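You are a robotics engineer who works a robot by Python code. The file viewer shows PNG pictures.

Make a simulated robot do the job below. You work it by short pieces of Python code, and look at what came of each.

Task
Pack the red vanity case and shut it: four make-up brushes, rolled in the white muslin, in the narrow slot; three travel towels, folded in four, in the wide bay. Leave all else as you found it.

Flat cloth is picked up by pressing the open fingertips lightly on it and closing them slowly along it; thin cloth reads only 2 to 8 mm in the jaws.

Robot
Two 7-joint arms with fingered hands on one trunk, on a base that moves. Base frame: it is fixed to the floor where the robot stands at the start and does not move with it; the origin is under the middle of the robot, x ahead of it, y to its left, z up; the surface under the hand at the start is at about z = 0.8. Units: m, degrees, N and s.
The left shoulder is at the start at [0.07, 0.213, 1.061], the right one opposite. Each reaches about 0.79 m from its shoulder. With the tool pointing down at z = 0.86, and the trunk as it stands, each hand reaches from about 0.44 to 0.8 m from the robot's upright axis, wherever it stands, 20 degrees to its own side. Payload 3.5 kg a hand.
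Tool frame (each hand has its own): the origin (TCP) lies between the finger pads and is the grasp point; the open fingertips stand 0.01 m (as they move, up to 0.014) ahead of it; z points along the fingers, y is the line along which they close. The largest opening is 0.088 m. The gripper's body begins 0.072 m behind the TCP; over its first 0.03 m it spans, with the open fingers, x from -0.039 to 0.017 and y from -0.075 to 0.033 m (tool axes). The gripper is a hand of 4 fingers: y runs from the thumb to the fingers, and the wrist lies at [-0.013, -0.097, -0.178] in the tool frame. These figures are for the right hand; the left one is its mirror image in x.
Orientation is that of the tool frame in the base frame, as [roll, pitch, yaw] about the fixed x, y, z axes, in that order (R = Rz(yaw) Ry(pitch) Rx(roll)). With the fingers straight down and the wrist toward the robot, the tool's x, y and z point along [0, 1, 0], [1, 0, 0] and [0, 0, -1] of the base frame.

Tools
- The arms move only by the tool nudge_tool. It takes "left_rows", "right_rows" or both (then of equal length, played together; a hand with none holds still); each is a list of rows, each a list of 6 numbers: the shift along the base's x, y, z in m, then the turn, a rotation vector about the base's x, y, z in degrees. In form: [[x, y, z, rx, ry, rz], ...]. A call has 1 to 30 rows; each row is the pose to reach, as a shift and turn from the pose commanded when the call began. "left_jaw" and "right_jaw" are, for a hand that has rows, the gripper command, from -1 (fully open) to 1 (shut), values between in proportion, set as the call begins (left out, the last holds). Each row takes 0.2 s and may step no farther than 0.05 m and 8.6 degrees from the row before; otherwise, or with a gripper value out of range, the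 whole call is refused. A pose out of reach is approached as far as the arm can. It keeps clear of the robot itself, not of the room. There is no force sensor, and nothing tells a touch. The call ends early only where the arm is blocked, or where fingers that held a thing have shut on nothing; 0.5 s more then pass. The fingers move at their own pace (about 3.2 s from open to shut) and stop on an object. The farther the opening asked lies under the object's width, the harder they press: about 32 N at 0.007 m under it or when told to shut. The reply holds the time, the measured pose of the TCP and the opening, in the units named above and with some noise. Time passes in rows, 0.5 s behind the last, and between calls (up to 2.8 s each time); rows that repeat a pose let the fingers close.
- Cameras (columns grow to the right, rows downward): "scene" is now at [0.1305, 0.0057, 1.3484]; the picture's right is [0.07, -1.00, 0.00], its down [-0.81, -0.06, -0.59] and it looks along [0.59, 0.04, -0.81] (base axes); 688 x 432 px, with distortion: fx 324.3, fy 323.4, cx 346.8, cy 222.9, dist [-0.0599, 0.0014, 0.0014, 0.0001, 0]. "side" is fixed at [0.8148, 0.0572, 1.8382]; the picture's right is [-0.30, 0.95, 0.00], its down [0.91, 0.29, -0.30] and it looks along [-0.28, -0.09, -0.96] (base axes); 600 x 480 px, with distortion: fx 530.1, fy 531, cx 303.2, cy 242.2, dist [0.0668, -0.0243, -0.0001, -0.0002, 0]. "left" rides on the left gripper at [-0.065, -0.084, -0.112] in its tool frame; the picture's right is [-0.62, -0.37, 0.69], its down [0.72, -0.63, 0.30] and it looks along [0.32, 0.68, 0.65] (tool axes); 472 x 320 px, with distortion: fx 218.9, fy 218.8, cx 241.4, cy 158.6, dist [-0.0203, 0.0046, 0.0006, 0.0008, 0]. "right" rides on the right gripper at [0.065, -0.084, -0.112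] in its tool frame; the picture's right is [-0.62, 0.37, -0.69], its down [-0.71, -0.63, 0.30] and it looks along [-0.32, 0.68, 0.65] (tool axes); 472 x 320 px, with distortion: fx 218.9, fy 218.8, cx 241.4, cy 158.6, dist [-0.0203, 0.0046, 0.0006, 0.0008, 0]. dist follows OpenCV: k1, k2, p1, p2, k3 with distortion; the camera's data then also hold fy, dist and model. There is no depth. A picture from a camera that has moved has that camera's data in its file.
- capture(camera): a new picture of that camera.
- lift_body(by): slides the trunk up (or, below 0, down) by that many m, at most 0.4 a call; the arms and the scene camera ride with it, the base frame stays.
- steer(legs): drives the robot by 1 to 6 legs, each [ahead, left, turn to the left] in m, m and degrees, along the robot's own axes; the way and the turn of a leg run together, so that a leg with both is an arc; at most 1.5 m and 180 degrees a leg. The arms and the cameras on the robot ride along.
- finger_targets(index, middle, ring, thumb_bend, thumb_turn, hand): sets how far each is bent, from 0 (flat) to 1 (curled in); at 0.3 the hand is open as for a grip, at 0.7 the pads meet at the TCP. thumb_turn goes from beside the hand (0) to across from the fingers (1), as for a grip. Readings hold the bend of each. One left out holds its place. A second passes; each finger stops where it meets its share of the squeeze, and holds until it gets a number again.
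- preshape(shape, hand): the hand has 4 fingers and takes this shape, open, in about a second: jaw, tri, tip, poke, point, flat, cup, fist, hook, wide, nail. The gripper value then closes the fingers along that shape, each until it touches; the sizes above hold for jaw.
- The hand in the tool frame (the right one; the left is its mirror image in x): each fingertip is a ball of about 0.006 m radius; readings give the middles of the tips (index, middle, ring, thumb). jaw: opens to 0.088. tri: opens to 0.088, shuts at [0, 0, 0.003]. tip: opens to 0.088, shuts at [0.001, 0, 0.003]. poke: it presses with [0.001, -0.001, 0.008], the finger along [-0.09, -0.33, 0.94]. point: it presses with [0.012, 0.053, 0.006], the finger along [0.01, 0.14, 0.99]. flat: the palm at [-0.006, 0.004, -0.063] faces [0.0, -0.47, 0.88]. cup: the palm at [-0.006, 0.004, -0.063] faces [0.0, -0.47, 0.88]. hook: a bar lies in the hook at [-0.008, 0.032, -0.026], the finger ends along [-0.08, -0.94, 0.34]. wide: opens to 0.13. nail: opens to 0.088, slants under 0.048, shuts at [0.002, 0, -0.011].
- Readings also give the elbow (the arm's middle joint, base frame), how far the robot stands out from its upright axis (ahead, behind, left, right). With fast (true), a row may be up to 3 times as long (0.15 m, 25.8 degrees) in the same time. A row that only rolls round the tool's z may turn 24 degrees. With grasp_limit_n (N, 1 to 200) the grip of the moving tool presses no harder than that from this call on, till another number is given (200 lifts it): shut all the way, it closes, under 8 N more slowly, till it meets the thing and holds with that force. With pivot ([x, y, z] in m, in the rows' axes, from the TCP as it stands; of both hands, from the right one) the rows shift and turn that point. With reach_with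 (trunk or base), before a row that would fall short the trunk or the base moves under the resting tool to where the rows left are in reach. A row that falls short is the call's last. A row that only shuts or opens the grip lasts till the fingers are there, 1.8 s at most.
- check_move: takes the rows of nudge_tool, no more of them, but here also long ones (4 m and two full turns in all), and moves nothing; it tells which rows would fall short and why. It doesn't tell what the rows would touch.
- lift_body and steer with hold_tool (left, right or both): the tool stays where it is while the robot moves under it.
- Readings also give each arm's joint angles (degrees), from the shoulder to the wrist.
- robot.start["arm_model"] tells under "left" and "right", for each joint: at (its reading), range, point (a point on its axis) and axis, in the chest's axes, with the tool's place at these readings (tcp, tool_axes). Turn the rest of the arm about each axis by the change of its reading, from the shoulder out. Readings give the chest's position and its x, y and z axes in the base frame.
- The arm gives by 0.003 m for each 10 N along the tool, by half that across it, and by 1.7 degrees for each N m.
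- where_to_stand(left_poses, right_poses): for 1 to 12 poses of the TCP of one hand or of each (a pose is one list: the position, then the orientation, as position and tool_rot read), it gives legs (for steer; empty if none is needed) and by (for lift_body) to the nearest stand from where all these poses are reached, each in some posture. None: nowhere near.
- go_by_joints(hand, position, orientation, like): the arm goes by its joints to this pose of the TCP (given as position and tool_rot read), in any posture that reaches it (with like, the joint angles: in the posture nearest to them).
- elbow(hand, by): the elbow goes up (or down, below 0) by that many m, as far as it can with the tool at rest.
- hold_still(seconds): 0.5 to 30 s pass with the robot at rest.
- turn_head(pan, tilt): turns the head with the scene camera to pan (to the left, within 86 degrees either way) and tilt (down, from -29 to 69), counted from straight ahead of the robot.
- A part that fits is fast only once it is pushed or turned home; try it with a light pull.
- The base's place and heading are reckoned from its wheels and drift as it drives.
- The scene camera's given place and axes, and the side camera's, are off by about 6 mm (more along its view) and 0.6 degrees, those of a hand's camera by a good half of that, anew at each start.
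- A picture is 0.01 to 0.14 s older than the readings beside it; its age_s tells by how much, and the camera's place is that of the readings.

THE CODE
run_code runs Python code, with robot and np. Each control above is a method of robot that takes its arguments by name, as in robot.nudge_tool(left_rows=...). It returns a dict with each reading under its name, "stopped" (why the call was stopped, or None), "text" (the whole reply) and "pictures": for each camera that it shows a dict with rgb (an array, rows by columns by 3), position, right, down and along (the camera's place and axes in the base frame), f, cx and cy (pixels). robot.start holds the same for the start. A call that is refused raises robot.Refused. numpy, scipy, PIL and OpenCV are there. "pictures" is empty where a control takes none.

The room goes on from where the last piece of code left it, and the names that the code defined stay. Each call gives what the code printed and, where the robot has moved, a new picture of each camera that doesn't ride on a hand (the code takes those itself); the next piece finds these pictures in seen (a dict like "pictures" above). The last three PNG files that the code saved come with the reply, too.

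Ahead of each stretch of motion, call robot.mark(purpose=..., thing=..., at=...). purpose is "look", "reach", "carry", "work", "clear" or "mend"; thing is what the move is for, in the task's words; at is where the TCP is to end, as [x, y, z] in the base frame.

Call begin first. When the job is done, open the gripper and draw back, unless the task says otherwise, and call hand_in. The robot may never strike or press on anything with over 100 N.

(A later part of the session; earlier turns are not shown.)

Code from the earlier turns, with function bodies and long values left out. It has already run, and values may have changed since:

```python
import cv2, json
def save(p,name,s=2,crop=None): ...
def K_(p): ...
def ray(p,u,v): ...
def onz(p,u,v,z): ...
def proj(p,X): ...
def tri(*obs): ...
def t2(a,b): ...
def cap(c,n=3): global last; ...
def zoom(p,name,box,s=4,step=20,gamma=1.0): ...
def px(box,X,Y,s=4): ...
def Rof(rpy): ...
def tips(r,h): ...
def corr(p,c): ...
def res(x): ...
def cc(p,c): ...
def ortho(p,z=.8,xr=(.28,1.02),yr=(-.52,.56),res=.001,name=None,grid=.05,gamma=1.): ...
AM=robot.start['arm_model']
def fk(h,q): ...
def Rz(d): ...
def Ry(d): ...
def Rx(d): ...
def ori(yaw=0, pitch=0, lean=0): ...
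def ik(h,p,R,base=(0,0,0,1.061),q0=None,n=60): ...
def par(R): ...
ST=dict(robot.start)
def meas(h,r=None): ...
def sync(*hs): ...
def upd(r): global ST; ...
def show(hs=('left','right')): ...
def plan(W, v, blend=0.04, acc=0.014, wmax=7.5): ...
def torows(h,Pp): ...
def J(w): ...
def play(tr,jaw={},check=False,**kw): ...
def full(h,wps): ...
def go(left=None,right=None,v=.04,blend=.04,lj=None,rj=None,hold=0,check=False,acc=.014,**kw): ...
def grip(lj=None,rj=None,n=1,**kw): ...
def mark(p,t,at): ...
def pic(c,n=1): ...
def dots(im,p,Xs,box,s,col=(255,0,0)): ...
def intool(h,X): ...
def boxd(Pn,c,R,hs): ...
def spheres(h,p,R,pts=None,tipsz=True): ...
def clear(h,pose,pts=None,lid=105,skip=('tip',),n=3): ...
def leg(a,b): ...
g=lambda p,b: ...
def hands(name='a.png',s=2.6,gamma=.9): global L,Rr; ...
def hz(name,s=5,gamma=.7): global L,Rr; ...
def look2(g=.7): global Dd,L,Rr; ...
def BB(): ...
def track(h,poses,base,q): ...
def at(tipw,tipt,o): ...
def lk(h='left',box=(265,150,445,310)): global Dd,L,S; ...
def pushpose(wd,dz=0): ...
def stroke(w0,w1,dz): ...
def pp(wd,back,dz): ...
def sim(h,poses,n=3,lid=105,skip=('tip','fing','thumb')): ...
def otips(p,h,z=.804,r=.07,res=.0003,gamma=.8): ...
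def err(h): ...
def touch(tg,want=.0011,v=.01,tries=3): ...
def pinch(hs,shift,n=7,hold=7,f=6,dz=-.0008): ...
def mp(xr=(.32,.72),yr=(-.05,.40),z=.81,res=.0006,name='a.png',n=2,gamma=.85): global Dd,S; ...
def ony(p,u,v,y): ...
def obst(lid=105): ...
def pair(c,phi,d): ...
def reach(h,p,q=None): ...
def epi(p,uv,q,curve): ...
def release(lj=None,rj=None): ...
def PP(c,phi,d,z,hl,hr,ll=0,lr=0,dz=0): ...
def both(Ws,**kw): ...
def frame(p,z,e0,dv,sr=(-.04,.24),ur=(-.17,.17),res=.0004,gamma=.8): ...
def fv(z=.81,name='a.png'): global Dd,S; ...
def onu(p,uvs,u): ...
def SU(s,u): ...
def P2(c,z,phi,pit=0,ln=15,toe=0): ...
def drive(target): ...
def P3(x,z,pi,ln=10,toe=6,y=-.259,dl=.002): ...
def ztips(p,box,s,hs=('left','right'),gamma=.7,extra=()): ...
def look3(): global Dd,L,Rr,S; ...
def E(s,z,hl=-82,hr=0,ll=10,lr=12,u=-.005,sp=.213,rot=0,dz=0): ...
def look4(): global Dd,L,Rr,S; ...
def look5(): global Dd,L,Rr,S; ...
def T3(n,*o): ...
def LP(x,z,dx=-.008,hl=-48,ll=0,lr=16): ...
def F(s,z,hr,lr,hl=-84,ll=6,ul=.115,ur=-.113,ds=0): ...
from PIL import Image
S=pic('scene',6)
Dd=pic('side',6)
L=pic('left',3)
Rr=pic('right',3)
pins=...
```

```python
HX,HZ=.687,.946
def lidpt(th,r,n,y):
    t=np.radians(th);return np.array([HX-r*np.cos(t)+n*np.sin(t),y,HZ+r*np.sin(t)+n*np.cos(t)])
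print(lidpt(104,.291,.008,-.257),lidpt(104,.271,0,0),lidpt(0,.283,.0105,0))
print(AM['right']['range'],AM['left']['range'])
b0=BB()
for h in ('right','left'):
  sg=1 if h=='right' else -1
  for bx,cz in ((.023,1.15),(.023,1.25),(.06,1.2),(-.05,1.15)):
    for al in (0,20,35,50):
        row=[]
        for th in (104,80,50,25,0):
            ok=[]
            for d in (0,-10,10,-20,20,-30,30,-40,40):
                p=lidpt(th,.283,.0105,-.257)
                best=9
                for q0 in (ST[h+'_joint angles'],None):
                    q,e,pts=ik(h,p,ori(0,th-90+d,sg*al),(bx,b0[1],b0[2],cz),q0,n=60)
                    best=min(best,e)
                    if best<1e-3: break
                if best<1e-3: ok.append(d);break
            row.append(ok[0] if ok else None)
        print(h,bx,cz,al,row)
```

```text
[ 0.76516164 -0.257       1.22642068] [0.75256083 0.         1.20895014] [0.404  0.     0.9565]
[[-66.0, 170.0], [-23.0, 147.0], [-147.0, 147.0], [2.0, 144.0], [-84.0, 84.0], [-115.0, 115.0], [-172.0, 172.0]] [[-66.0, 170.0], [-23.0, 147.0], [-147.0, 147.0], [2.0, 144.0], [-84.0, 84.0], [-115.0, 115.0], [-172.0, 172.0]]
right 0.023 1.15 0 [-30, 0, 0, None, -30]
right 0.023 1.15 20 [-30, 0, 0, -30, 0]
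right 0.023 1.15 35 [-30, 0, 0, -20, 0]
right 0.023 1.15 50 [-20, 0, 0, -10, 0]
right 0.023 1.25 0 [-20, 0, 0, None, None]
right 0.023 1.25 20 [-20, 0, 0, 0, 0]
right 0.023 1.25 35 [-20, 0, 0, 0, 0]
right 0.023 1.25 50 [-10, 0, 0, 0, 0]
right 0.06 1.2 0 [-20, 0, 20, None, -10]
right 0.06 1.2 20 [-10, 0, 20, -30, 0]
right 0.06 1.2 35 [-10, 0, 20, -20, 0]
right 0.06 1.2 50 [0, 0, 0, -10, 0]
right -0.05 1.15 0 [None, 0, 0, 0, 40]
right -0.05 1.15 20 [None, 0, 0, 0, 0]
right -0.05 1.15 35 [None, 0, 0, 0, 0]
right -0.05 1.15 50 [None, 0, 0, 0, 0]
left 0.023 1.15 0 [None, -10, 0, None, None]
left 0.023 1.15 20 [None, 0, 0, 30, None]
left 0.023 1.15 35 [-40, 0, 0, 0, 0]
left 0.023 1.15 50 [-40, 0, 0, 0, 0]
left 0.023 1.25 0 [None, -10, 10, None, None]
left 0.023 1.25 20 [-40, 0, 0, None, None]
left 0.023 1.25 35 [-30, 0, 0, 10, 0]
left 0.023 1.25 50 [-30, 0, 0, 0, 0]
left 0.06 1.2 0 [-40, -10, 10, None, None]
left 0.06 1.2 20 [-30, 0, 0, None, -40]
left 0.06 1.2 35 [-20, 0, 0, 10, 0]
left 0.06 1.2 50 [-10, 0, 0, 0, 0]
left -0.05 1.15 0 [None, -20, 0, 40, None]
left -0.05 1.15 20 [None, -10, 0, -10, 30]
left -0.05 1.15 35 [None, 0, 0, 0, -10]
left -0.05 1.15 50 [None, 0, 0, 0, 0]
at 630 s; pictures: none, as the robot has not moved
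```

```python
def arc(ths,al0,al1,d0,d1,y=-.262,r=.283,n=.0105):
    out=[]
    for th in ths:
        f=(104-th)/104
        out.append(np.r_[lidpt(th,r,n,y),0,th-90+d0+(d1-d0)*f,al0+(al1-al0)*f])
    return np.array(out)
def obst(lid=104):
    dx=-.005;dy=-.005
    O={'front':([.4235+dx,-.2535+dy,.871],np.eye(3),[.0035,.162,.069]),'back':([.685+dx,-.2535+dy,.871],np.eye(3),[.0035,.162,.069]),
       'lwall':([.554+dx,-.095,.871],np.eye(3),[.134,.0035,.069]),'rwall':([.554+dx,-.418,.871],np.eye(3),[.134,.0035,.069]),
       'handle':([.40,-.26,.885],np.eye(3),[.018,.048,.008]),'table':([.63,.015,.79],np.eye(3),[.298,.467,.012])}
    R=Ry(lid);O['lid']=(np.array([HX,-.2585,HZ])+R@[-.137,0,.011],R,[.134,.163,.011]);return O
def simarc(h,A,ths,base,q=None):
    q=ST[h+'_joint angles'] if q is None else q
    for p,th in zip(A,ths):
        q,e,pts=ik(h,p[:3],ori(*p[3:]),base,q,n=150)
        print(int(th),np.round(p,3).tolist(),'e',round(e,4),q.round().astype(int).tolist(),'elb',pts[3].round(2),'wr',pts[4].round(2),clear(h,p,pts,th,('tip',),3))
ths=[104,95,85,70,55,40,25,12,0]
for al0,al1,d0,d1,cz in ((35,35,-18,10,1.25),(45,40,-12,10,1.25),(45,40,-18,10,1.2)):
    print(al0,al1,d0,d1,cz)
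    simarc('right',arc(ths,al0,al1,d0,d1),ths,(b0[0],b0[1],b0[2],cz))
print(onz(S,386,300,.87),tri((S,386,299),(Dd,236,150)),tri((S,442,302),(Dd,192,137)))
```

```text
35 35 -18 10 1.25
104 [0.766, -0.262, 1.218, 0.0, -4.0, 35.0] e 0.0001 [110, 11, 58, 29, 30, -38, -28] elb [ 0.37 -0.4   1.34] wr [ 0.59 -0.37  1.37] [(0.015, 'lid', 'fing'), (0.293, 'back', 'thumb'), (0.317, 'rwall', 'fing')]
95 [0.722, -0.262, 1.227, 0.0, -10.577, 35.0] e 0.0 [115, 30, 70, 65, 33, -13, -30] elb [ 0.34 -0.49  1.36] wr [ 0.54 -0.39  1.38] [(0.014, 'lid', 'fing'), (0.292, 'back', 'fing'), (0.316, 'rwall', 'fing')]
85 [0.673, -0.262, 1.229, 0.0, -17.885, 35.0] e 0.0 [117, 43, 72, 90, 30, 2, -29] elb [ 0.31 -0.54  1.35] wr [ 0.48 -0.41  1.36] [(0.013, 'lid', 'fing'), (0.291, 'back', 'fing'), (0.315, 'rwall', 'fing')]
70 [0.6, -0.262, 1.216, 0.0, -28.846, 35.0] e 0.0 [117, 57, 71, 116, 21, 22, -35] elb [ 0.26 -0.59  1.32] wr [ 0.41 -0.43  1.32] [(0.013, 'lid', 'fing'), (0.288, 'back', 'fing'), (0.296, 'rwall', 'flange')]
55 [0.533, -0.262, 1.184, 0.0, -39.808, 35.0] e 0.0001 [106, 68, 66, 135, -3, 38, -60] elb [ 0.22 -0.63  1.28] wr [ 0.34 -0.44  1.24] [(0.012, 'lid', 'fing'), (0.238, 'front', 'flange'), (0.247, 'rwall', 'flange')]
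40 [0.477, -0.262, 1.136, 0.0, -50.769, 35.0] e 0.0043 [106, 48, 18, 142, -82, 31, -111] elb [ 0.29 -0.58  1.28] wr [ 0.27 -0.43  1.12] [(0.011, 'lid', 'fing'), (0.175, 'front', 'flange'), (0.176, 'rwall', 'fore')]
25 [0.435, -0.262, 1.075, 0.0, -61.731, 35.0] e 0.0 [62, 57, 47, 137, -82, 6, -136] elb [ 0.24 -0.6   1.15] wr [ 0.21 -0.41  1.03] [(0.01, 'lid', 'fing'), (0.112, 'front', 'thumb'), (0.131, 'rwall', 'flange')]
12 [0.412, -0.262, 1.015, 0.0, -71.231, 35.0] e 0.0 [37, 53, 64, 121, -82, -12, -136] elb [ 0.2  -0.58  1.08] wr [ 0.18 -0.4   0.95] [(0.009, 'lid', 'fing'), (0.055, 'front', 'thumb'), (0.088, 'handle', 'flange')]
0 [0.404, -0.262, 0.956, 0.0, -80.0, 35.0] e 0.0 [18, 44, 82, 98, -82, -28, -128] elb [ 0.16 -0.55  1.03] wr [ 0.18 -0.39  0.88] [(0.008, 'lid', 'fing'), (0.025, 'front', 'fing'), (0.03, 'handle', 'thumb2')]
45 40 -12 10 1.25
104 [0.766, -0.262, 1.218, 0.0, 2.0, 45.0] e 0.0002 [104, 7, 52, 14, 19, -55, -13] elb [ 0.38 -0.38  1.31] wr [ 0.6  -0.39  1.35] [(0.008, 'lid', 'fing'), (0.287, 'back', 'fing'), (0.308, 'front', 'upper')]
95 [0.722, -0.262, 1.227, 0.0, -5.096, 44.567] e 0.0 [101, 30, 100, 54, 50, -13, -45] elb [ 0.36 -0.48  1.31] wr [ 0.56 -0.42  1.37] [(0.008, 'lid', 'fing'), (0.287, 'back', 'fing'), (0.309, 'rwall', 'fing')]
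85 [0.673, -0.262, 1.229, 0.0, -12.981, 44.087] e 0.0 [95, 44, 106, 83, 45, 1, -40] elb [ 0.32 -0.55  1.28] wr [ 0.5  -0.44  1.35] [(0.008, 'lid', 'fing'), (0.286, 'back', 'fing'), (0.309, 'rwall', 'fing')]
70 [0.6, -0.262, 1.216, 0.0, -24.808, 43.365] e 0.0001 [86, 59, 108, 112, 33, 16, -41] elb [ 0.27 -0.6   1.25] wr [ 0.42 -0.45  1.31] [(0.008, 'lid', 'fing'), (0.283, 'back', 'fing'), (0.289, 'rwall', 'flange')]
55 [0.533, -0.262, 1.184, 0.0, -36.635, 42.644] e 0.0001 [72, 71, 106, 132, 8, 28, -59] elb [ 0.21 -0.63  1.22] wr [ 0.35 -0.45  1.23] [(0.007, 'lid', 'fing'), (0.235, 'front', 'flange'), (0.24, 'rwall', 'flange')]
40 [0.477, -0.262, 1.136, 0.0, -48.462, 41.923] e 0.0 [50, 73, 97, 141, -32, 24, -100] elb [ 0.18 -0.64  1.18] wr [ 0.28 -0.44  1.12] [(0.007, 'lid', 'fing'), (0.171, 'front', 'flange'), (0.179, 'rwall', 'flange')]
25 [0.435, -0.262, 1.075, 0.0, -60.288, 41.202] e 0.0 [32, 67, 88, 136, -56, 1, -126] elb [ 0.17 -0.62  1.13] wr [ 0.22 -0.43  1.04] [(0.006, 'lid', 'fing'), (0.11, 'front', 'flange'), (0.122, 'rwall', 'flange')]
12 [0.412, -0.262, 1.015, 0.0, -70.538, 40.577] e 0.0 [23, 58, 85, 120, -66, -18, -130] elb [ 0.16 -0.6   1.08] wr [ 0.19 -0.42  0.96] [(0.006, 'lid', 'fing'), (0.054, 'front', 'thumb'), (0.085, 'handle', 'flange')]
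0 [0.404, -0.262, 0.956, 0.0, -80.0, 40.0] e 0.0 [17, 46, 87, 97, -77, -32, -124] elb [ 0.15 -0.56  1.03] wr [ 0.19 -0.4   0.88] [(0.006, 'lid', 'fing'), (0.023, 'front', 'fing'), (0.027, 'handle', 'thumb2')]
45 40 -18 10 1.2
104 [0.766, -0.262, 1.218, 0.0, -4.0, 45.0] e 0.0001 [110, 10, 59, 21, 25, -48, -21] elb [ 0.37 -0.39  1.29] wr [ 0.59 -0.39  1.34] [(0.01, 'lid', 'fing'), (0.286, 'front', 'upper'), (0.287, 'rwall', 'upper')]
95 [0.722, -0.262, 1.227, 0.0, -10.577, 44.567] e 0.0 [113, 31, 81, 60, 36, -19, -32] elb [ 0.34 -0.49  1.3 ] wr [ 0.54 -0.42  1.35] [(0.009, 'lid', 'fing'), (0.288, 'back', 'fing'), (0.304, 'front', 'upper')]
85 [0.673, -0.262, 1.229, 0.0, -17.885, 44.087] e 0.0 [112, 45, 84, 85, 33, -4, -30] elb [ 0.3  -0.55  1.29] wr [ 0.49 -0.43  1.34] [(0.009, 'lid', 'fing'), (0.287, 'back', 'fing'), (0.31, 'rwall', 'fing')]
70 [0.6, -0.262, 1.216, 0.0, -28.846, 43.365] e 0.0 [110, 59, 85, 112, 24, 13, -34] elb [ 0.26 -0.6   1.26] wr [ 0.41 -0.44  1.29] [(0.009, 'lid', 'fing'), (0.283, 'rwall', 'flange'), (0.284, 'back', 'fing')]
55 [0.533, -0.262, 1.184, 0.0, -39.808, 42.644] e 0.0 [102, 71, 82, 132, 7, 27, -51] elb [ 0.21 -0.63  1.22] wr [ 0.34 -0.45  1.22] [(0.008, 'lid', 'fing'), (0.229, 'front', 'flange'), (0.233, 'rwall', 'wrist')]
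40 [0.477, -0.262, 1.136, 0.0, -50.769, 41.923] e 0.0059 [128, 44, 3, 142, -78, 27, -90] elb [ 0.28 -0.57  1.31] wr [ 0.29 -0.45  1.12] [(0.007, 'lid', 'fing'), (0.166, 'rwall', 'fore'), (0.167, 'front', 'fore')]
25 [0.435, -0.262, 1.075, 0.0, -61.731, 41.202] e 0.0024 [84, 58, 29, 142, -82, 7, -125] elb [ 0.26 -0.61  1.16] wr [ 0.23 -0.43  1.02] [(0.007, 'lid', 'fing'), (0.108, 'front', 'flange'), (0.119, 'rwall', 'flange')]
12 [0.412, -0.262, 1.015, 0.0, -71.231, 40.577] e 0.0 [53, 57, 50, 130, -82, -11, -133] elb [ 0.22 -0.6   1.08] wr [ 0.2  -0.42  0.95] [(0.006, 'lid', 'fing'), (0.054, 'front', 'thumb'), (0.084, 'handle', 'flange')]
0 [0.404, -0.262, 0.956, 0.0, -80.0, 40.0] e 0.0 [31, 51, 70, 110, -82, -25, -129] elb [ 0.19 -0.58  1.02] wr [ 0.19 -0.41  0.87] [(0.006, 'lid', 'fing'), (0.023, 'front', 'fing'), (0.027, 'handle', 'thumb2')]
[ 0.39836313 -0.20982815  0.87      ] (array([ 0.3909, -0.2075,  0.8919]), [0.0001, 0.0001]) (array([ 0.39  , -0.3035,  0.89  ]), [0.0036, 0.0036])
at 630 s; pictures: none, as the robot has not moved
```

```python
def ikm(h,p,R,base,q0,n=25):
    # IK followed by nullspace walk that maximises the joint-limit margin
    rg=np.array(AM[h]['range']);q,e,pts=ik(h,p,R,base,q0,n=100)
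    def mg(q): return np.minimum(q-rg[:,0],rg[:,1]-q)
    def cost(q): return np.sum(1/(mg(q)+1)**2)
    if e>1e-3: return q,e,pts,mg(q).min()
    for it in range(n):
        t,Rt,P,axs=fk(h,q);Jm=np.r_[np.cross(axs,t-P).T,.2*axs.T];nv=np.linalg.svd(Jm)[2][-1]
        best=None
        for s in (6,-6):
            q2,e2,p2=ik(h,p,R,base,np.clip(q+s*nv,rg[:,0]+2,rg[:,1]-2),n=15)
            if e2<1e-3 and cost(q2)<cost(q)-1e-6 and (best is None or cost(q2)<cost(best[0])): best=(q2,e2,p2)
        if best is None: break
        q,e,pts=best
    return q,e,pts,mg(q).min()
ths=[104,85,70,55,45,35,25,12,0]
for h,sg in (('right',1),('left',-1)):
  for bx,cz in ((.023,1.265),(0,1.265)) if h=='right' else ((.06,1.265),(.06,1.2)):
    for al0,al1,d0,d1 in ((35,35,-18,15),(45,45,-15,15),(45,45,-22,20),(50,55,-18,15),(45,45,-18,0)):
        q=ST[h+'_joint angles'];row=[]
        for p in arc(ths,sg*al0,sg*al1,d0,d1):
            q,e,pts,m=ikm(h,p[:3],ori(*p[3:]),(bx,b0[1],b0[2],cz),q);row.append(int(m) if e<1e-3 else 'x%.0f'%(e*1000))
        print(h,bx,cz,(al0,al1,d0,d1),row)
```

```text
right 0.023 1.265 (35, 35, -18, 15) [34, 51, 28, 9, 3, 'x1', 6, 21, 28]
right 0.023 1.265 (45, 45, -15, 15) [32, 55, 31, 13, 7, 6, 11, 25, 28]
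right 0.023 1.265 (45, 45, -22, 20) [43, 53, 30, 13, 7, 6, 10, 23, 29]
right 0.023 1.265 (50, 55, -18, 15) [37, 55, 32, 17, 12, 12, 17, 31, 32]
right 0.023 1.265 (45, 45, -18, 0) [37, 53, 29, 13, 9, 11, 18, 28, 26]
right 0 1.265 (35, 35, -18, 15) ['x4', 52, 33, 14, 8, 6, 10, 24, 26]
right 0 1.265 (45, 45, -15, 15) ['x9', 'x46', 'x105', 'x155', 'x176', 'x179', 'x171', 28, 29]
right 0 1.265 (45, 45, -22, 20) [22, 58, 35, 18, 12, 10, 14, 26, 29]
right 0 1.265 (50, 55, -18, 15) ['x4', 57, 38, 22, 17, 16, 21, 33, 31]
right 0 1.265 (45, 45, -18, 0) ['x3', 57, 34, 19, 14, 15, 22, 30, 25]
left 0.06 1.265 (35, 35, -18, 15) [11, 34, 35, 20, 14, 10, 'x13', 'x50', 'x80']
left 0.06 1.265 (45, 45, -15, 15) [17, 38, 34, 18, 15, 15, 16, 19, 23]
left 0.06 1.265 (45, 45, -22, 20) [23, 40, 33, 18, 15, 14, 16, 19, 23]
left 0.06 1.265 (50, 55, -18, 15) [23, 41, 33, 19, 16, 16, 22, 28, 32]
left 0.06 1.265 (45, 45, -18, 0) [20, 40, 32, 20, 17, 17, 15, 18, 23]
left 0.06 1.2 (35, 35, -18, 15) [6, 31, 37, 21, 2, 'x40', 'x3', 'x42', 'x72']
left 0.06 1.2 (45, 45, -15, 15) [12, 37, 36, 18, 11, 8, 2, 'x40', 'x74']
left 0.06 1.2 (45, 45, -22, 20) [19, 39, 35, 18, 11, 8, 4, 'x32', 'x62']
left 0.06 1.2 (50, 55, -18, 15) [19, 40, 34, 18, 12, 10, 12, 23, 26]
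left 0.06 1.2 (45, 45, -18, 0) [15, 39, 34, 17, 12, 8, 'x24', 'x70', 'x110']
at 630 s; pictures: none, as the robot has not moved
```

```python
def arcT(ths,al0=45,al1=47,d0=-16,d1=5,y=-.262,r=.2825,n=.0105):
    A=arc(ths,al0,al1,d0,d1,y,r,n)
    for p in A: p[:3]-=ori(*p[3:])@np.array([0,0,.003])
    return A
G=arcT([104])[0]; PRE=arcT([104],d0=-19,r=.2825+.033)[0]
print(G.round(4),PRE.round(4))
mark('reach','lid of the red vanity case (its tab)',G)
upd(robot.lift_body(by=.11)); sync(); show()
WL=[[.47,-.04,1.13,-4,4,-15],[.44,.06,1.06,-10,0,-15]]
WR=[[.60,-.33,1.27,2,0,35],list(PRE)]
r=go(left=WL,right=WR,check=True,blend=.09)
sim('right',WR,lid=104,skip=())
A=arcT(np.linspace(104,0,27))
r=play({'right':np.r_[full('right',WR)[1:],A]},check=True)
```

```text
[ 0.7655 -0.2641  1.2197  0.     -2.     45.    ] [ 0.7733 -0.2641  1.2517  0.     -5.     45.    ]
left at [ 0.5006 -0.1489  1.1581] [ -3.9   6.1 -14.8] err [0. 0. 0.] w 0.0393 q [150.7, 7.7, 41.5, 113.8, 25.9, -9.1, 16.7]
right at [ 0.481  -0.3702  1.1592] [ 3.9  7.9 14.1] err [0. 0. 0.] w 0.0387 q [142.1, 59.0, 56.7, 120.5, 61.1, -10.0, -25.2]
t 632.0 base [0.0231, -0.1488, -0.3] chest [0.0281, -0.1499, 1.2601] stopped None
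11 rows; every row is in reach
left fingertips at the last pose, as now bent (base frame): [[0.464, 0.056, 1.058], [0.439, 0.078, 1.098], [0.439, 0.094, 1.101], [0.413, 0.065, 1.058]]
right fingertips at the last pose, as now bent (base frame): [[0.797, -0.261, 1.252], [0.767, -0.297, 1.275], [0.765, -0.311, 1.269], [0.747, -0.261, 1.248]]
right [0.6, -0.33, 1.27, 2.0, 0.0, 35.0] e 0.0 [133, 48, 64, 89, 45, -23, -24] elb [ 0.26 -0.57  1.4 ] (0.13, 'lid', 'fing')
right [0.773, -0.264, 1.252, 0.0, -5.0, 45.0] e 0.0001 [107, 11, 61, 22, 23, -45, -22] elb [ 0.38 -0.4   1.34] (0.041, 'lid', 'fing')
29 rows; every row is in reach
right fingertips at the last pose, as now bent (base frame): [[0.406, -0.261, 0.982], [0.379, -0.297, 0.956], [0.385, -0.311, 0.953], [0.401, -0.261, 0.931]]
at 632 s; pictures: scene, side
```

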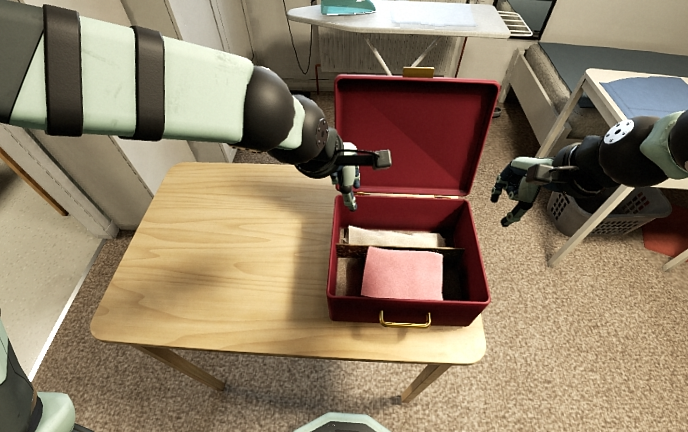

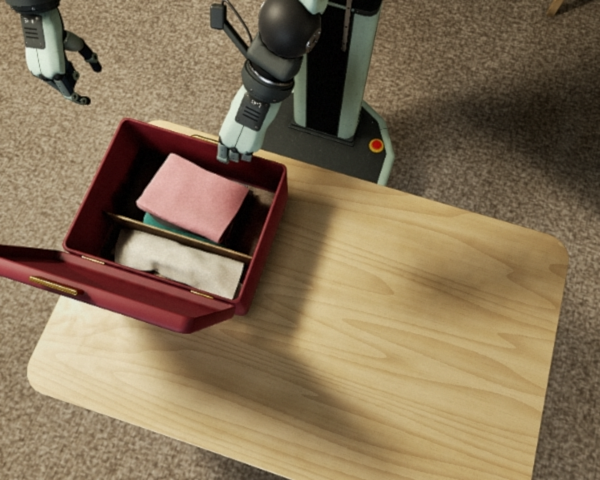

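```python
go(left=WL,right=WR,blend=.09,v=.045)
show()
Rr=pic('right',4);S=pic('scene',4);Dd=pic('side',4)
def tabpts(th,y0=-.228,y1=-.288):
    return np.array([lidpt(th,r,n,y) for r,n,y in ((.291,.008,y0),(.291,.008,y1),(.271,.008,y1),(.271,.008,y0))])
def over(p,box,s,pts,name=None,gamma=.8):
    im=zoom(p,None,box,s=s,step=10,gamma=gamma)
    for (u,v) in proj(p,pts): cv2.circle(im,(int((u-box[0]+.5)*s),int((v-box[1]+.5)*s)),3,(0,255,255),-1)
    for (u,v) in proj(p,tips(ST,'right')): cv2.circle(im,(int((u-box[0]+.5)*s),int((v-box[1]+.5)*s)),4,(255,0,255),-1)
    if name: Image.fromarray(im).save(name)
    return im
over(Rr,(120,100,360,320),5,tabpts(104),'a.png')
over(S,(370,20,500,110),8,tabpts(104),'b.png')
over(Dd,(0,210,130,320),8,tabpts(104),'c.png')
```

```text
left at [0.4392 0.0612 1.0613] [-10.2  -0.2 -15.2] err [-0.8  1.2  1.3] w 0.0393 q [157.9, 50.1, 5.7, 137.6, 15.5, 11.7, -34.0]
right at [ 0.7722 -0.2637  1.2526] [ 0.1 -4.9 44.6] err [-1.1  0.4  0.9] w 0.0387 q [110.2, 15.6, 60.8, 30.9, 22.7, -40.8, -21.2]
t 635.5 base [0.0231, -0.1488, -0.3] chest [0.0283, -0.1478, 1.2602] stopped None
at 636 s; pictures: scene, side, a.png, b.png, c.png
```

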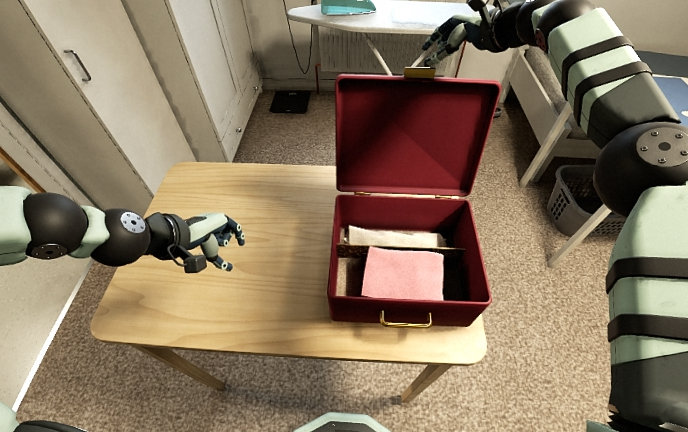

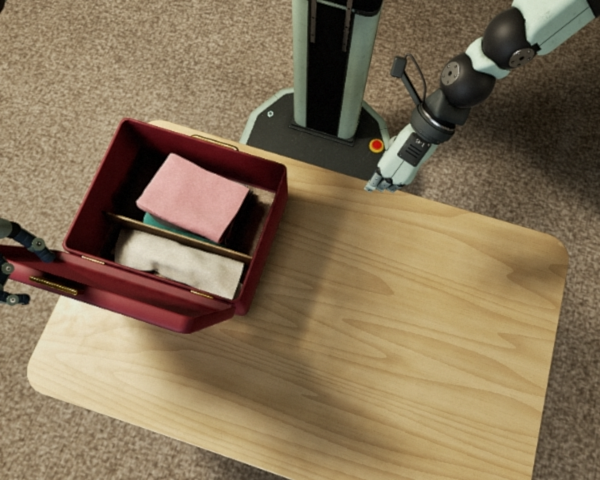

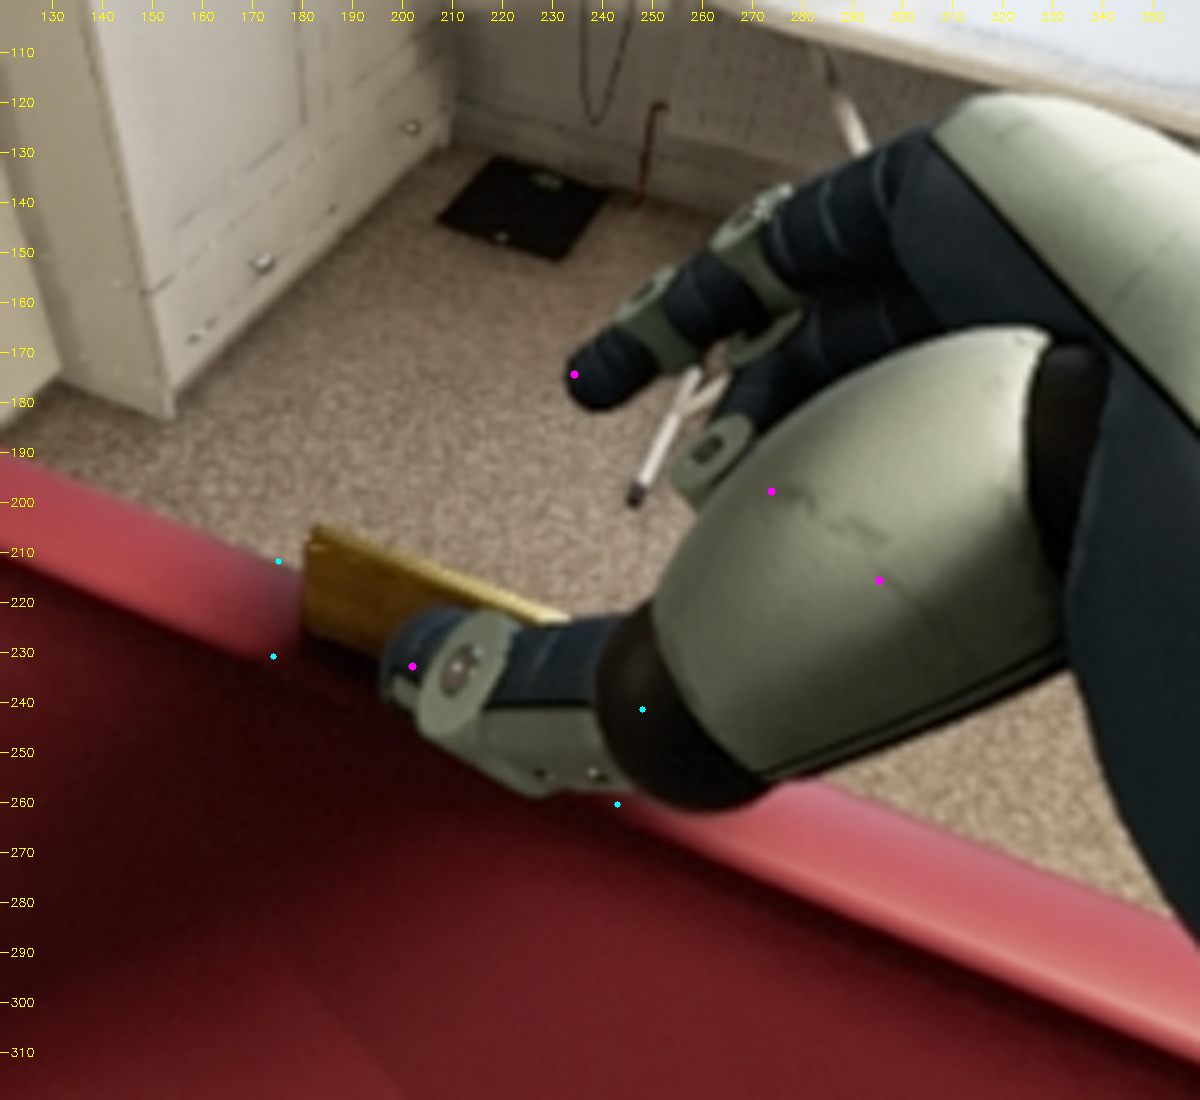

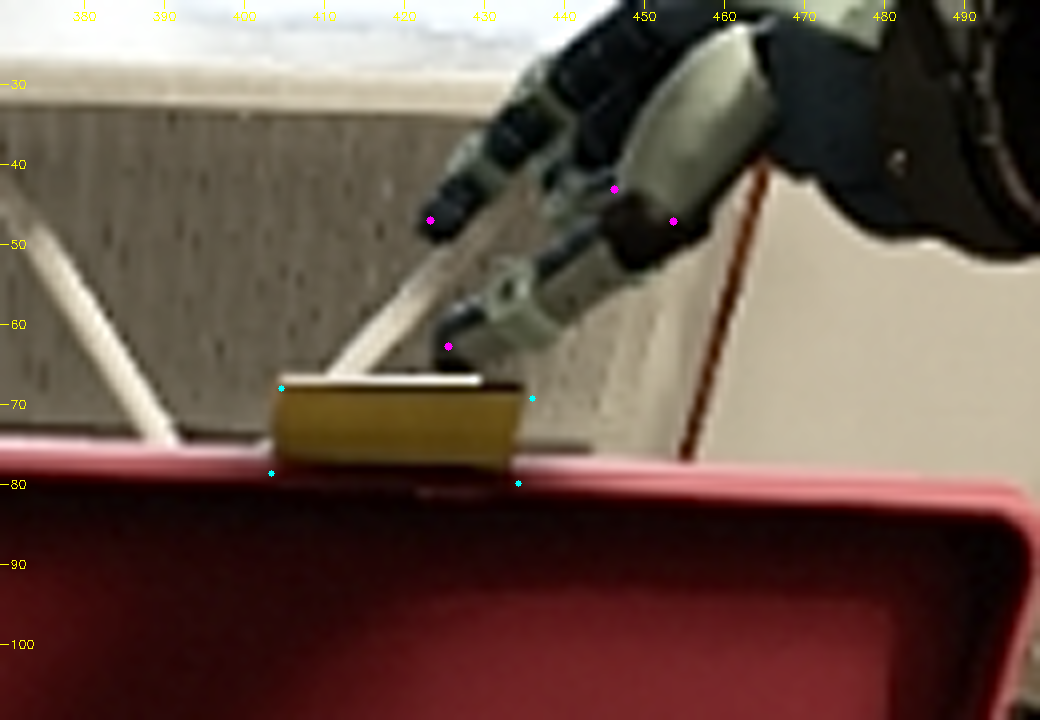

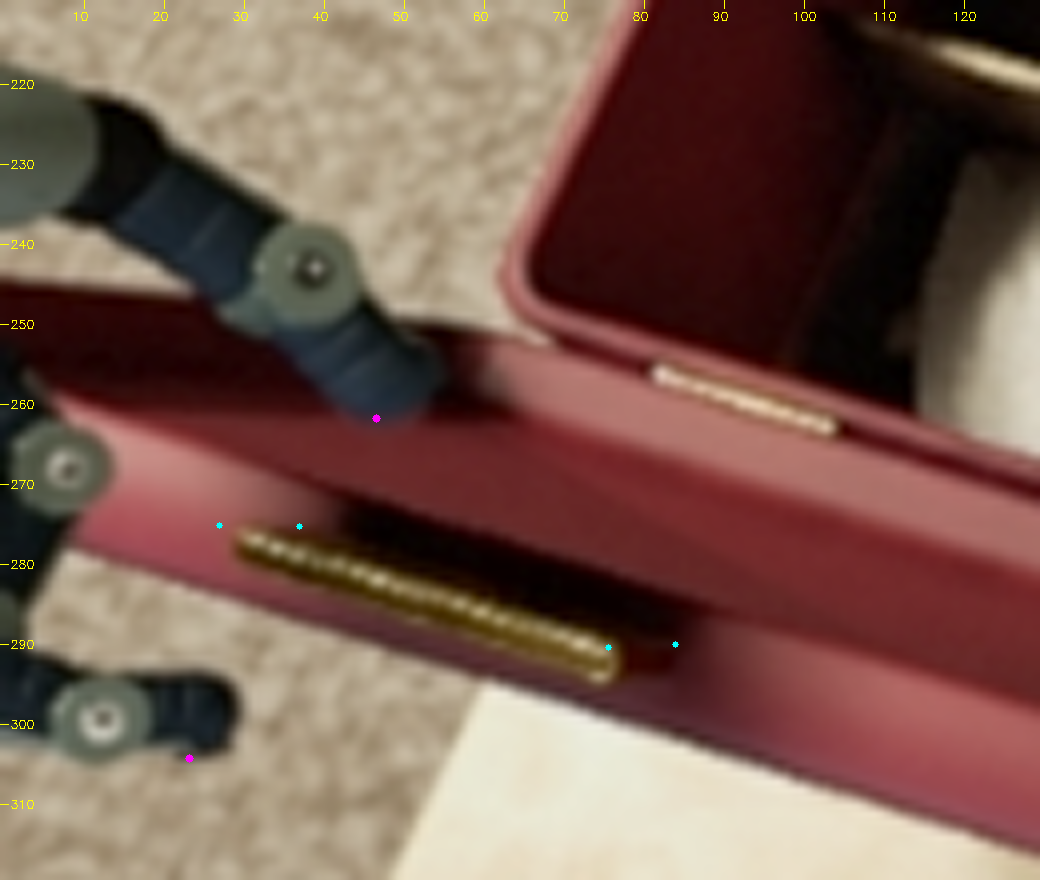

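```python
T=tips(ST,'right');print(T.round(4))
ti=tri((S,424.4,46.6),(Dd,24,298.8));tt=tri((S,426.6,62),(Dd,48.5,256.7))
print(ti,tt);print('told-true',T[0]-ti[0],T[3]-tt[0])
tl=tri((S,404.2,67.4),(Dd,77,290.9));tr_=tri((S,434.7,68.4),(Dd,29.5,275.8));print(tl,tr_)
print('root',tri((S,403.3,77),(Dd,84,290.5)))
print('hand+scene',tri((Rr,180.6,207.5),(S,404.2,67.4)),'hand+side',tri((Rr,180.6,207.5),(Dd,77,290.9)))
print('hand+side root',tri((Rr,179.7,226),(Dd,84,290.5)))
print('index hand+side',tri((Rr,239,175.5),(Dd,24,298.8)))
```

```text
[[ 0.7977 -0.262   1.2531]
 [ 0.7676 -0.2969  1.2756]
 [ 0.7654 -0.311   1.27  ]
 [ 0.7463 -0.2622  1.248 ]]
(array([ 0.7921, -0.2626,  1.2563]), [0.0004, 0.0004]) (array([ 0.7407, -0.2618,  1.2518]), [0.001, 0.001])
told-true [ 0.00564923  0.00064359 -0.00324546] [ 0.00559476 -0.00042026 -0.00382267]
(array([ 0.7652, -0.2264,  1.2273]), [0.0006, 0.0006]) (array([ 0.765 , -0.2847,  1.2279]), [0.0005, 0.0005])
root (array([ 0.7611, -0.2269,  1.2099]), [0.0005, 0.0005])
hand+scene (array([ 0.772 , -0.228 ,  1.2239]), [0.0002, 0.0002]) hand+side (array([ 0.7675, -0.2281,  1.2266]), [0.003, 0.003])
hand+side root (array([ 0.763 , -0.2288,  1.2082]), [0.0026, 0.0026])
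index hand+side (array([ 0.7934, -0.2649,  1.2554]), [0.0024, 0.0024])
at 636 s; pictures: none, as the robot has not moved
```

```python
HX,HZ=.692,.9435
G=arcT([104],y=-.260,r=.2822)[0];print(G.round(4))
mark('reach','lid of the red vanity case (its tab)',G)
go(right=[list(G)],v=.02,rj=J(.026),grasp_limit_n=5)
show(['right'])
grip(rj=1,n=1,grasp_limit_n=5)
show(['right']);print(ST['right_fingertips'])
Rr=pic('right',3);S=pic('scene',3);Dd=pic('side',3)
over(Rr,(120,100,360,320),5,tabpts(104),'a.png')
over(S,(370,20,500,110),8,tabpts(104),'b.png')
over(Dd,(0,210,130,320),8,tabpts(104),'c.png')
```

```text
[ 0.7704 -0.2621  1.2169  0.     -2.     45.    ]
right at [ 0.7691 -0.2616  1.2184] [ 0.2 -2.1 44.7] err [-1.3  0.5  1.5] w 0.0263 q [107.6, 16.4, 60.9, 32.9, 22.4, -39.7, -20.8]
t 636.6 base [0.0231, -0.1488, -0.3] chest [0.028, -0.1476, 1.2603] stopped None
right at [ 0.7694 -0.2618  1.2177] [ 0.2 -1.9 44.7] err [-1.   0.3  0.8] w 0.0 q [107.6, 16.2, 60.7, 32.7, 22.4, -40.0, -20.7]
t 638.3 base [0.0231, -0.1488, -0.3] chest [0.0283, -0.1477, 1.2602] stopped None
[[0.0016, 0.0082, 0.0047], [-0.0068, -0.0032, -0.0438], [-0.0207, -0.0059, -0.0492], [0.0009, -0.0087, 0.0034]]
at 638 s; pictures: scene, side, a.png, b.png, c.png
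```

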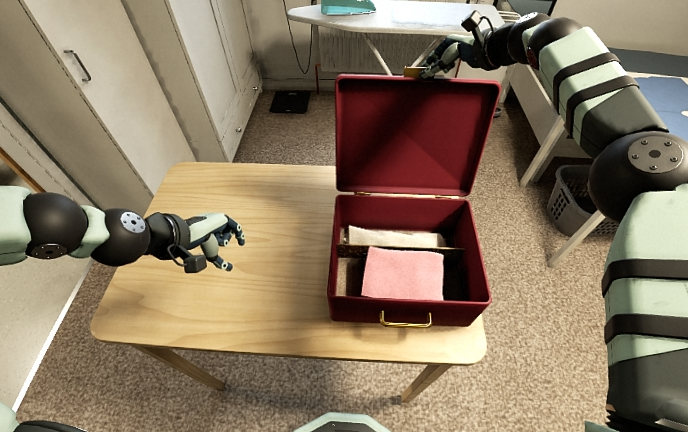

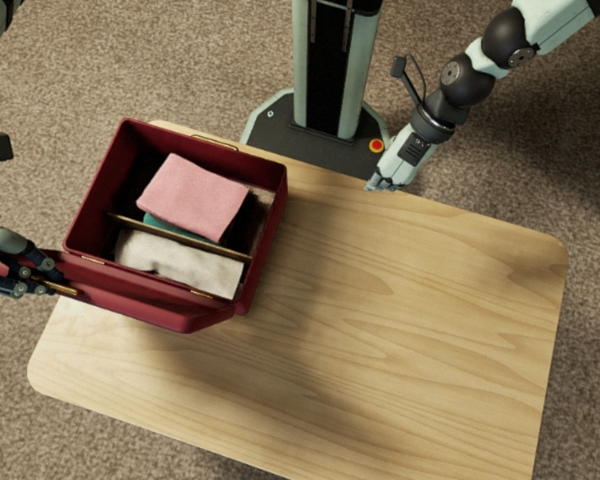

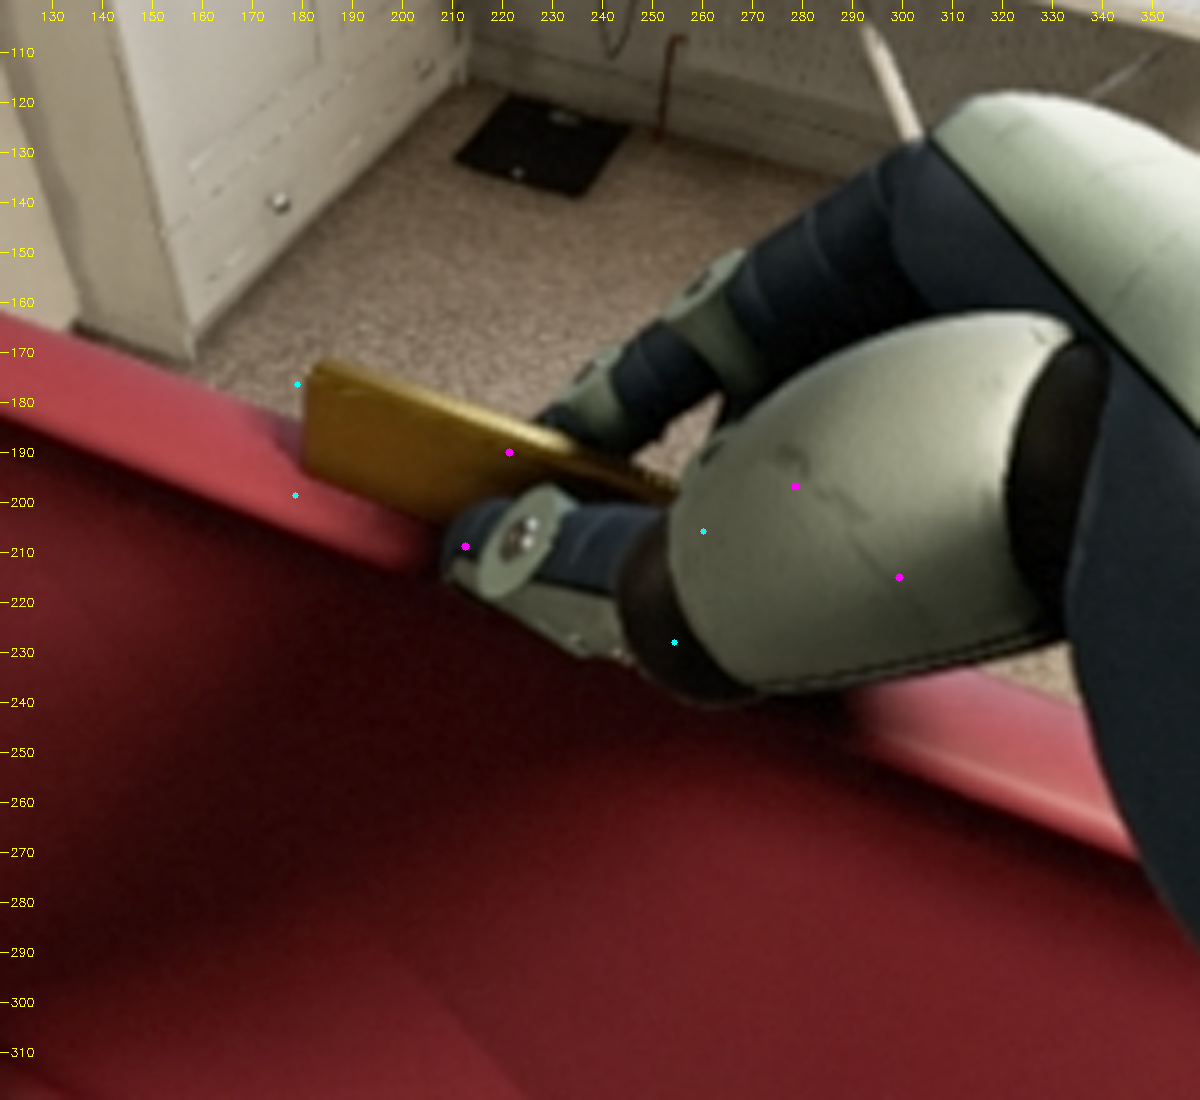

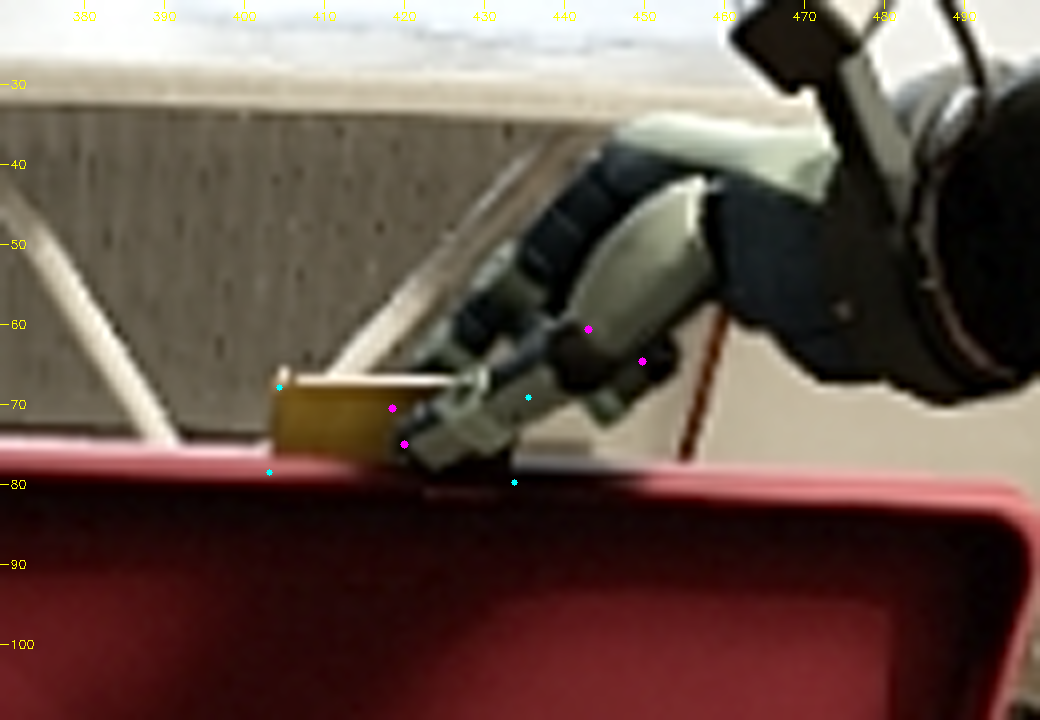

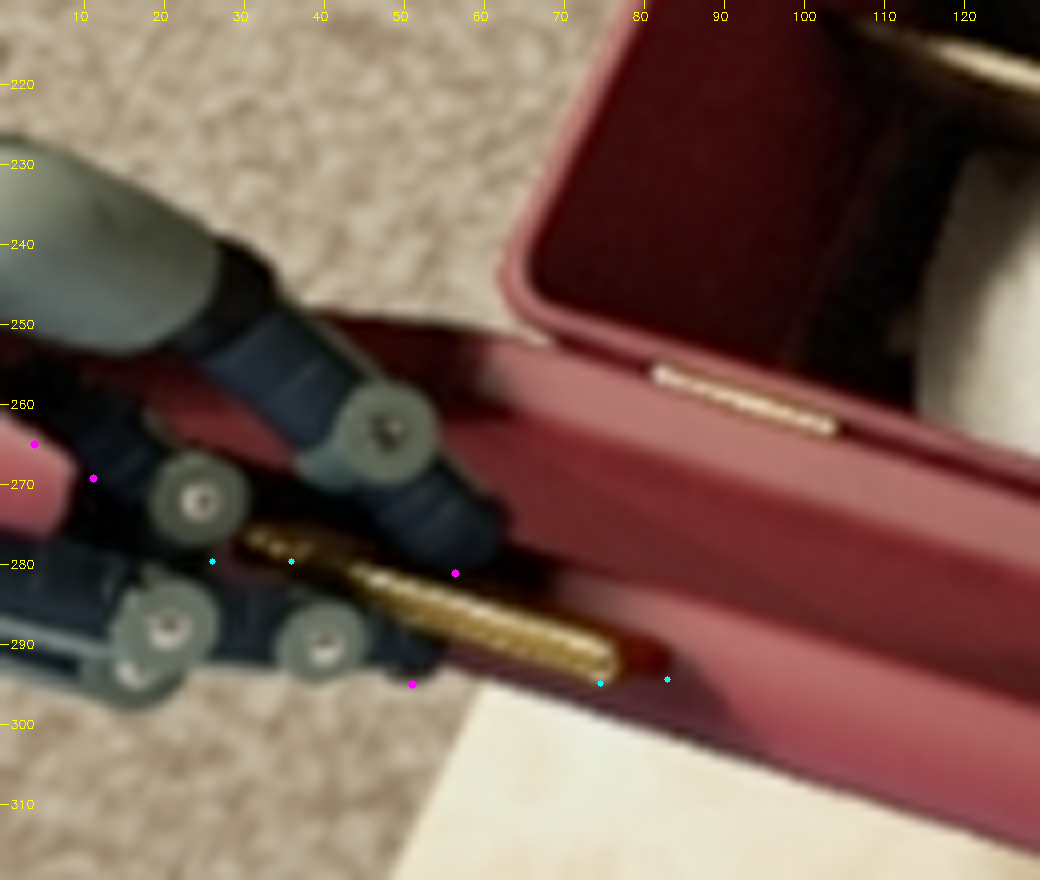

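```python
def swing(t0,t1,v=.03,check=False,**kw):
    n=max(2,int(abs(t1-t0)/4)+1)
    A=arcT(np.linspace(t0,t1,n)[1:],y=-.260,r=.2822,**kw)
    return go(right=[list(a) for a in A],v=v,blend=.02,acc=.008,check=check)
r=swing(104,0,check=True)
mark('work','lid of the red vanity case',arcT([0],y=-.260,r=.2822)[0])
D0=pic('side',3)
swing(104,80,v=.025)
show(['right']);print(ST['right_fingertips'])
Rr=pic('right',3);S=pic('scene',3);Dd=pic('side',3)
over(Rr,(120,100,360,320),5,tabpts(80),'a.png')
Image.fromarray(np.concatenate([zoom(D0,None,(0,90,320,350),3),zoom(Dd,None,(0,90,320,350),3)],1)).save('b.png')
```

```text
20 rows; every row is in reach
right fingertips at the last pose, as now bent (base frame): [[0.409, -0.258, 0.963], [0.382, -0.298, 0.954], [0.387, -0.312, 0.95], [0.407, -0.259, 0.946]]
right at [ 0.6496 -0.2629  1.2272] [ -0.3 -20.9  45.6] err [-3.  -0.8  2. ] w 0.0 q [111.8, 52.0, 72.5, 99.1, 17.2, 4.0, -30.5]
t 640.2 base [0.0231, -0.1488, -0.3] chest [0.0271, -0.1489, 1.2594] stopped None
[[0.0012, 0.0076, 0.0035], [-0.0074, -0.0032, -0.0483], [-0.0208, -0.0054, -0.0541], [0.0, -0.0087, 0.0032]]
at 640 s; pictures: scene, side, a.png, b.png
```

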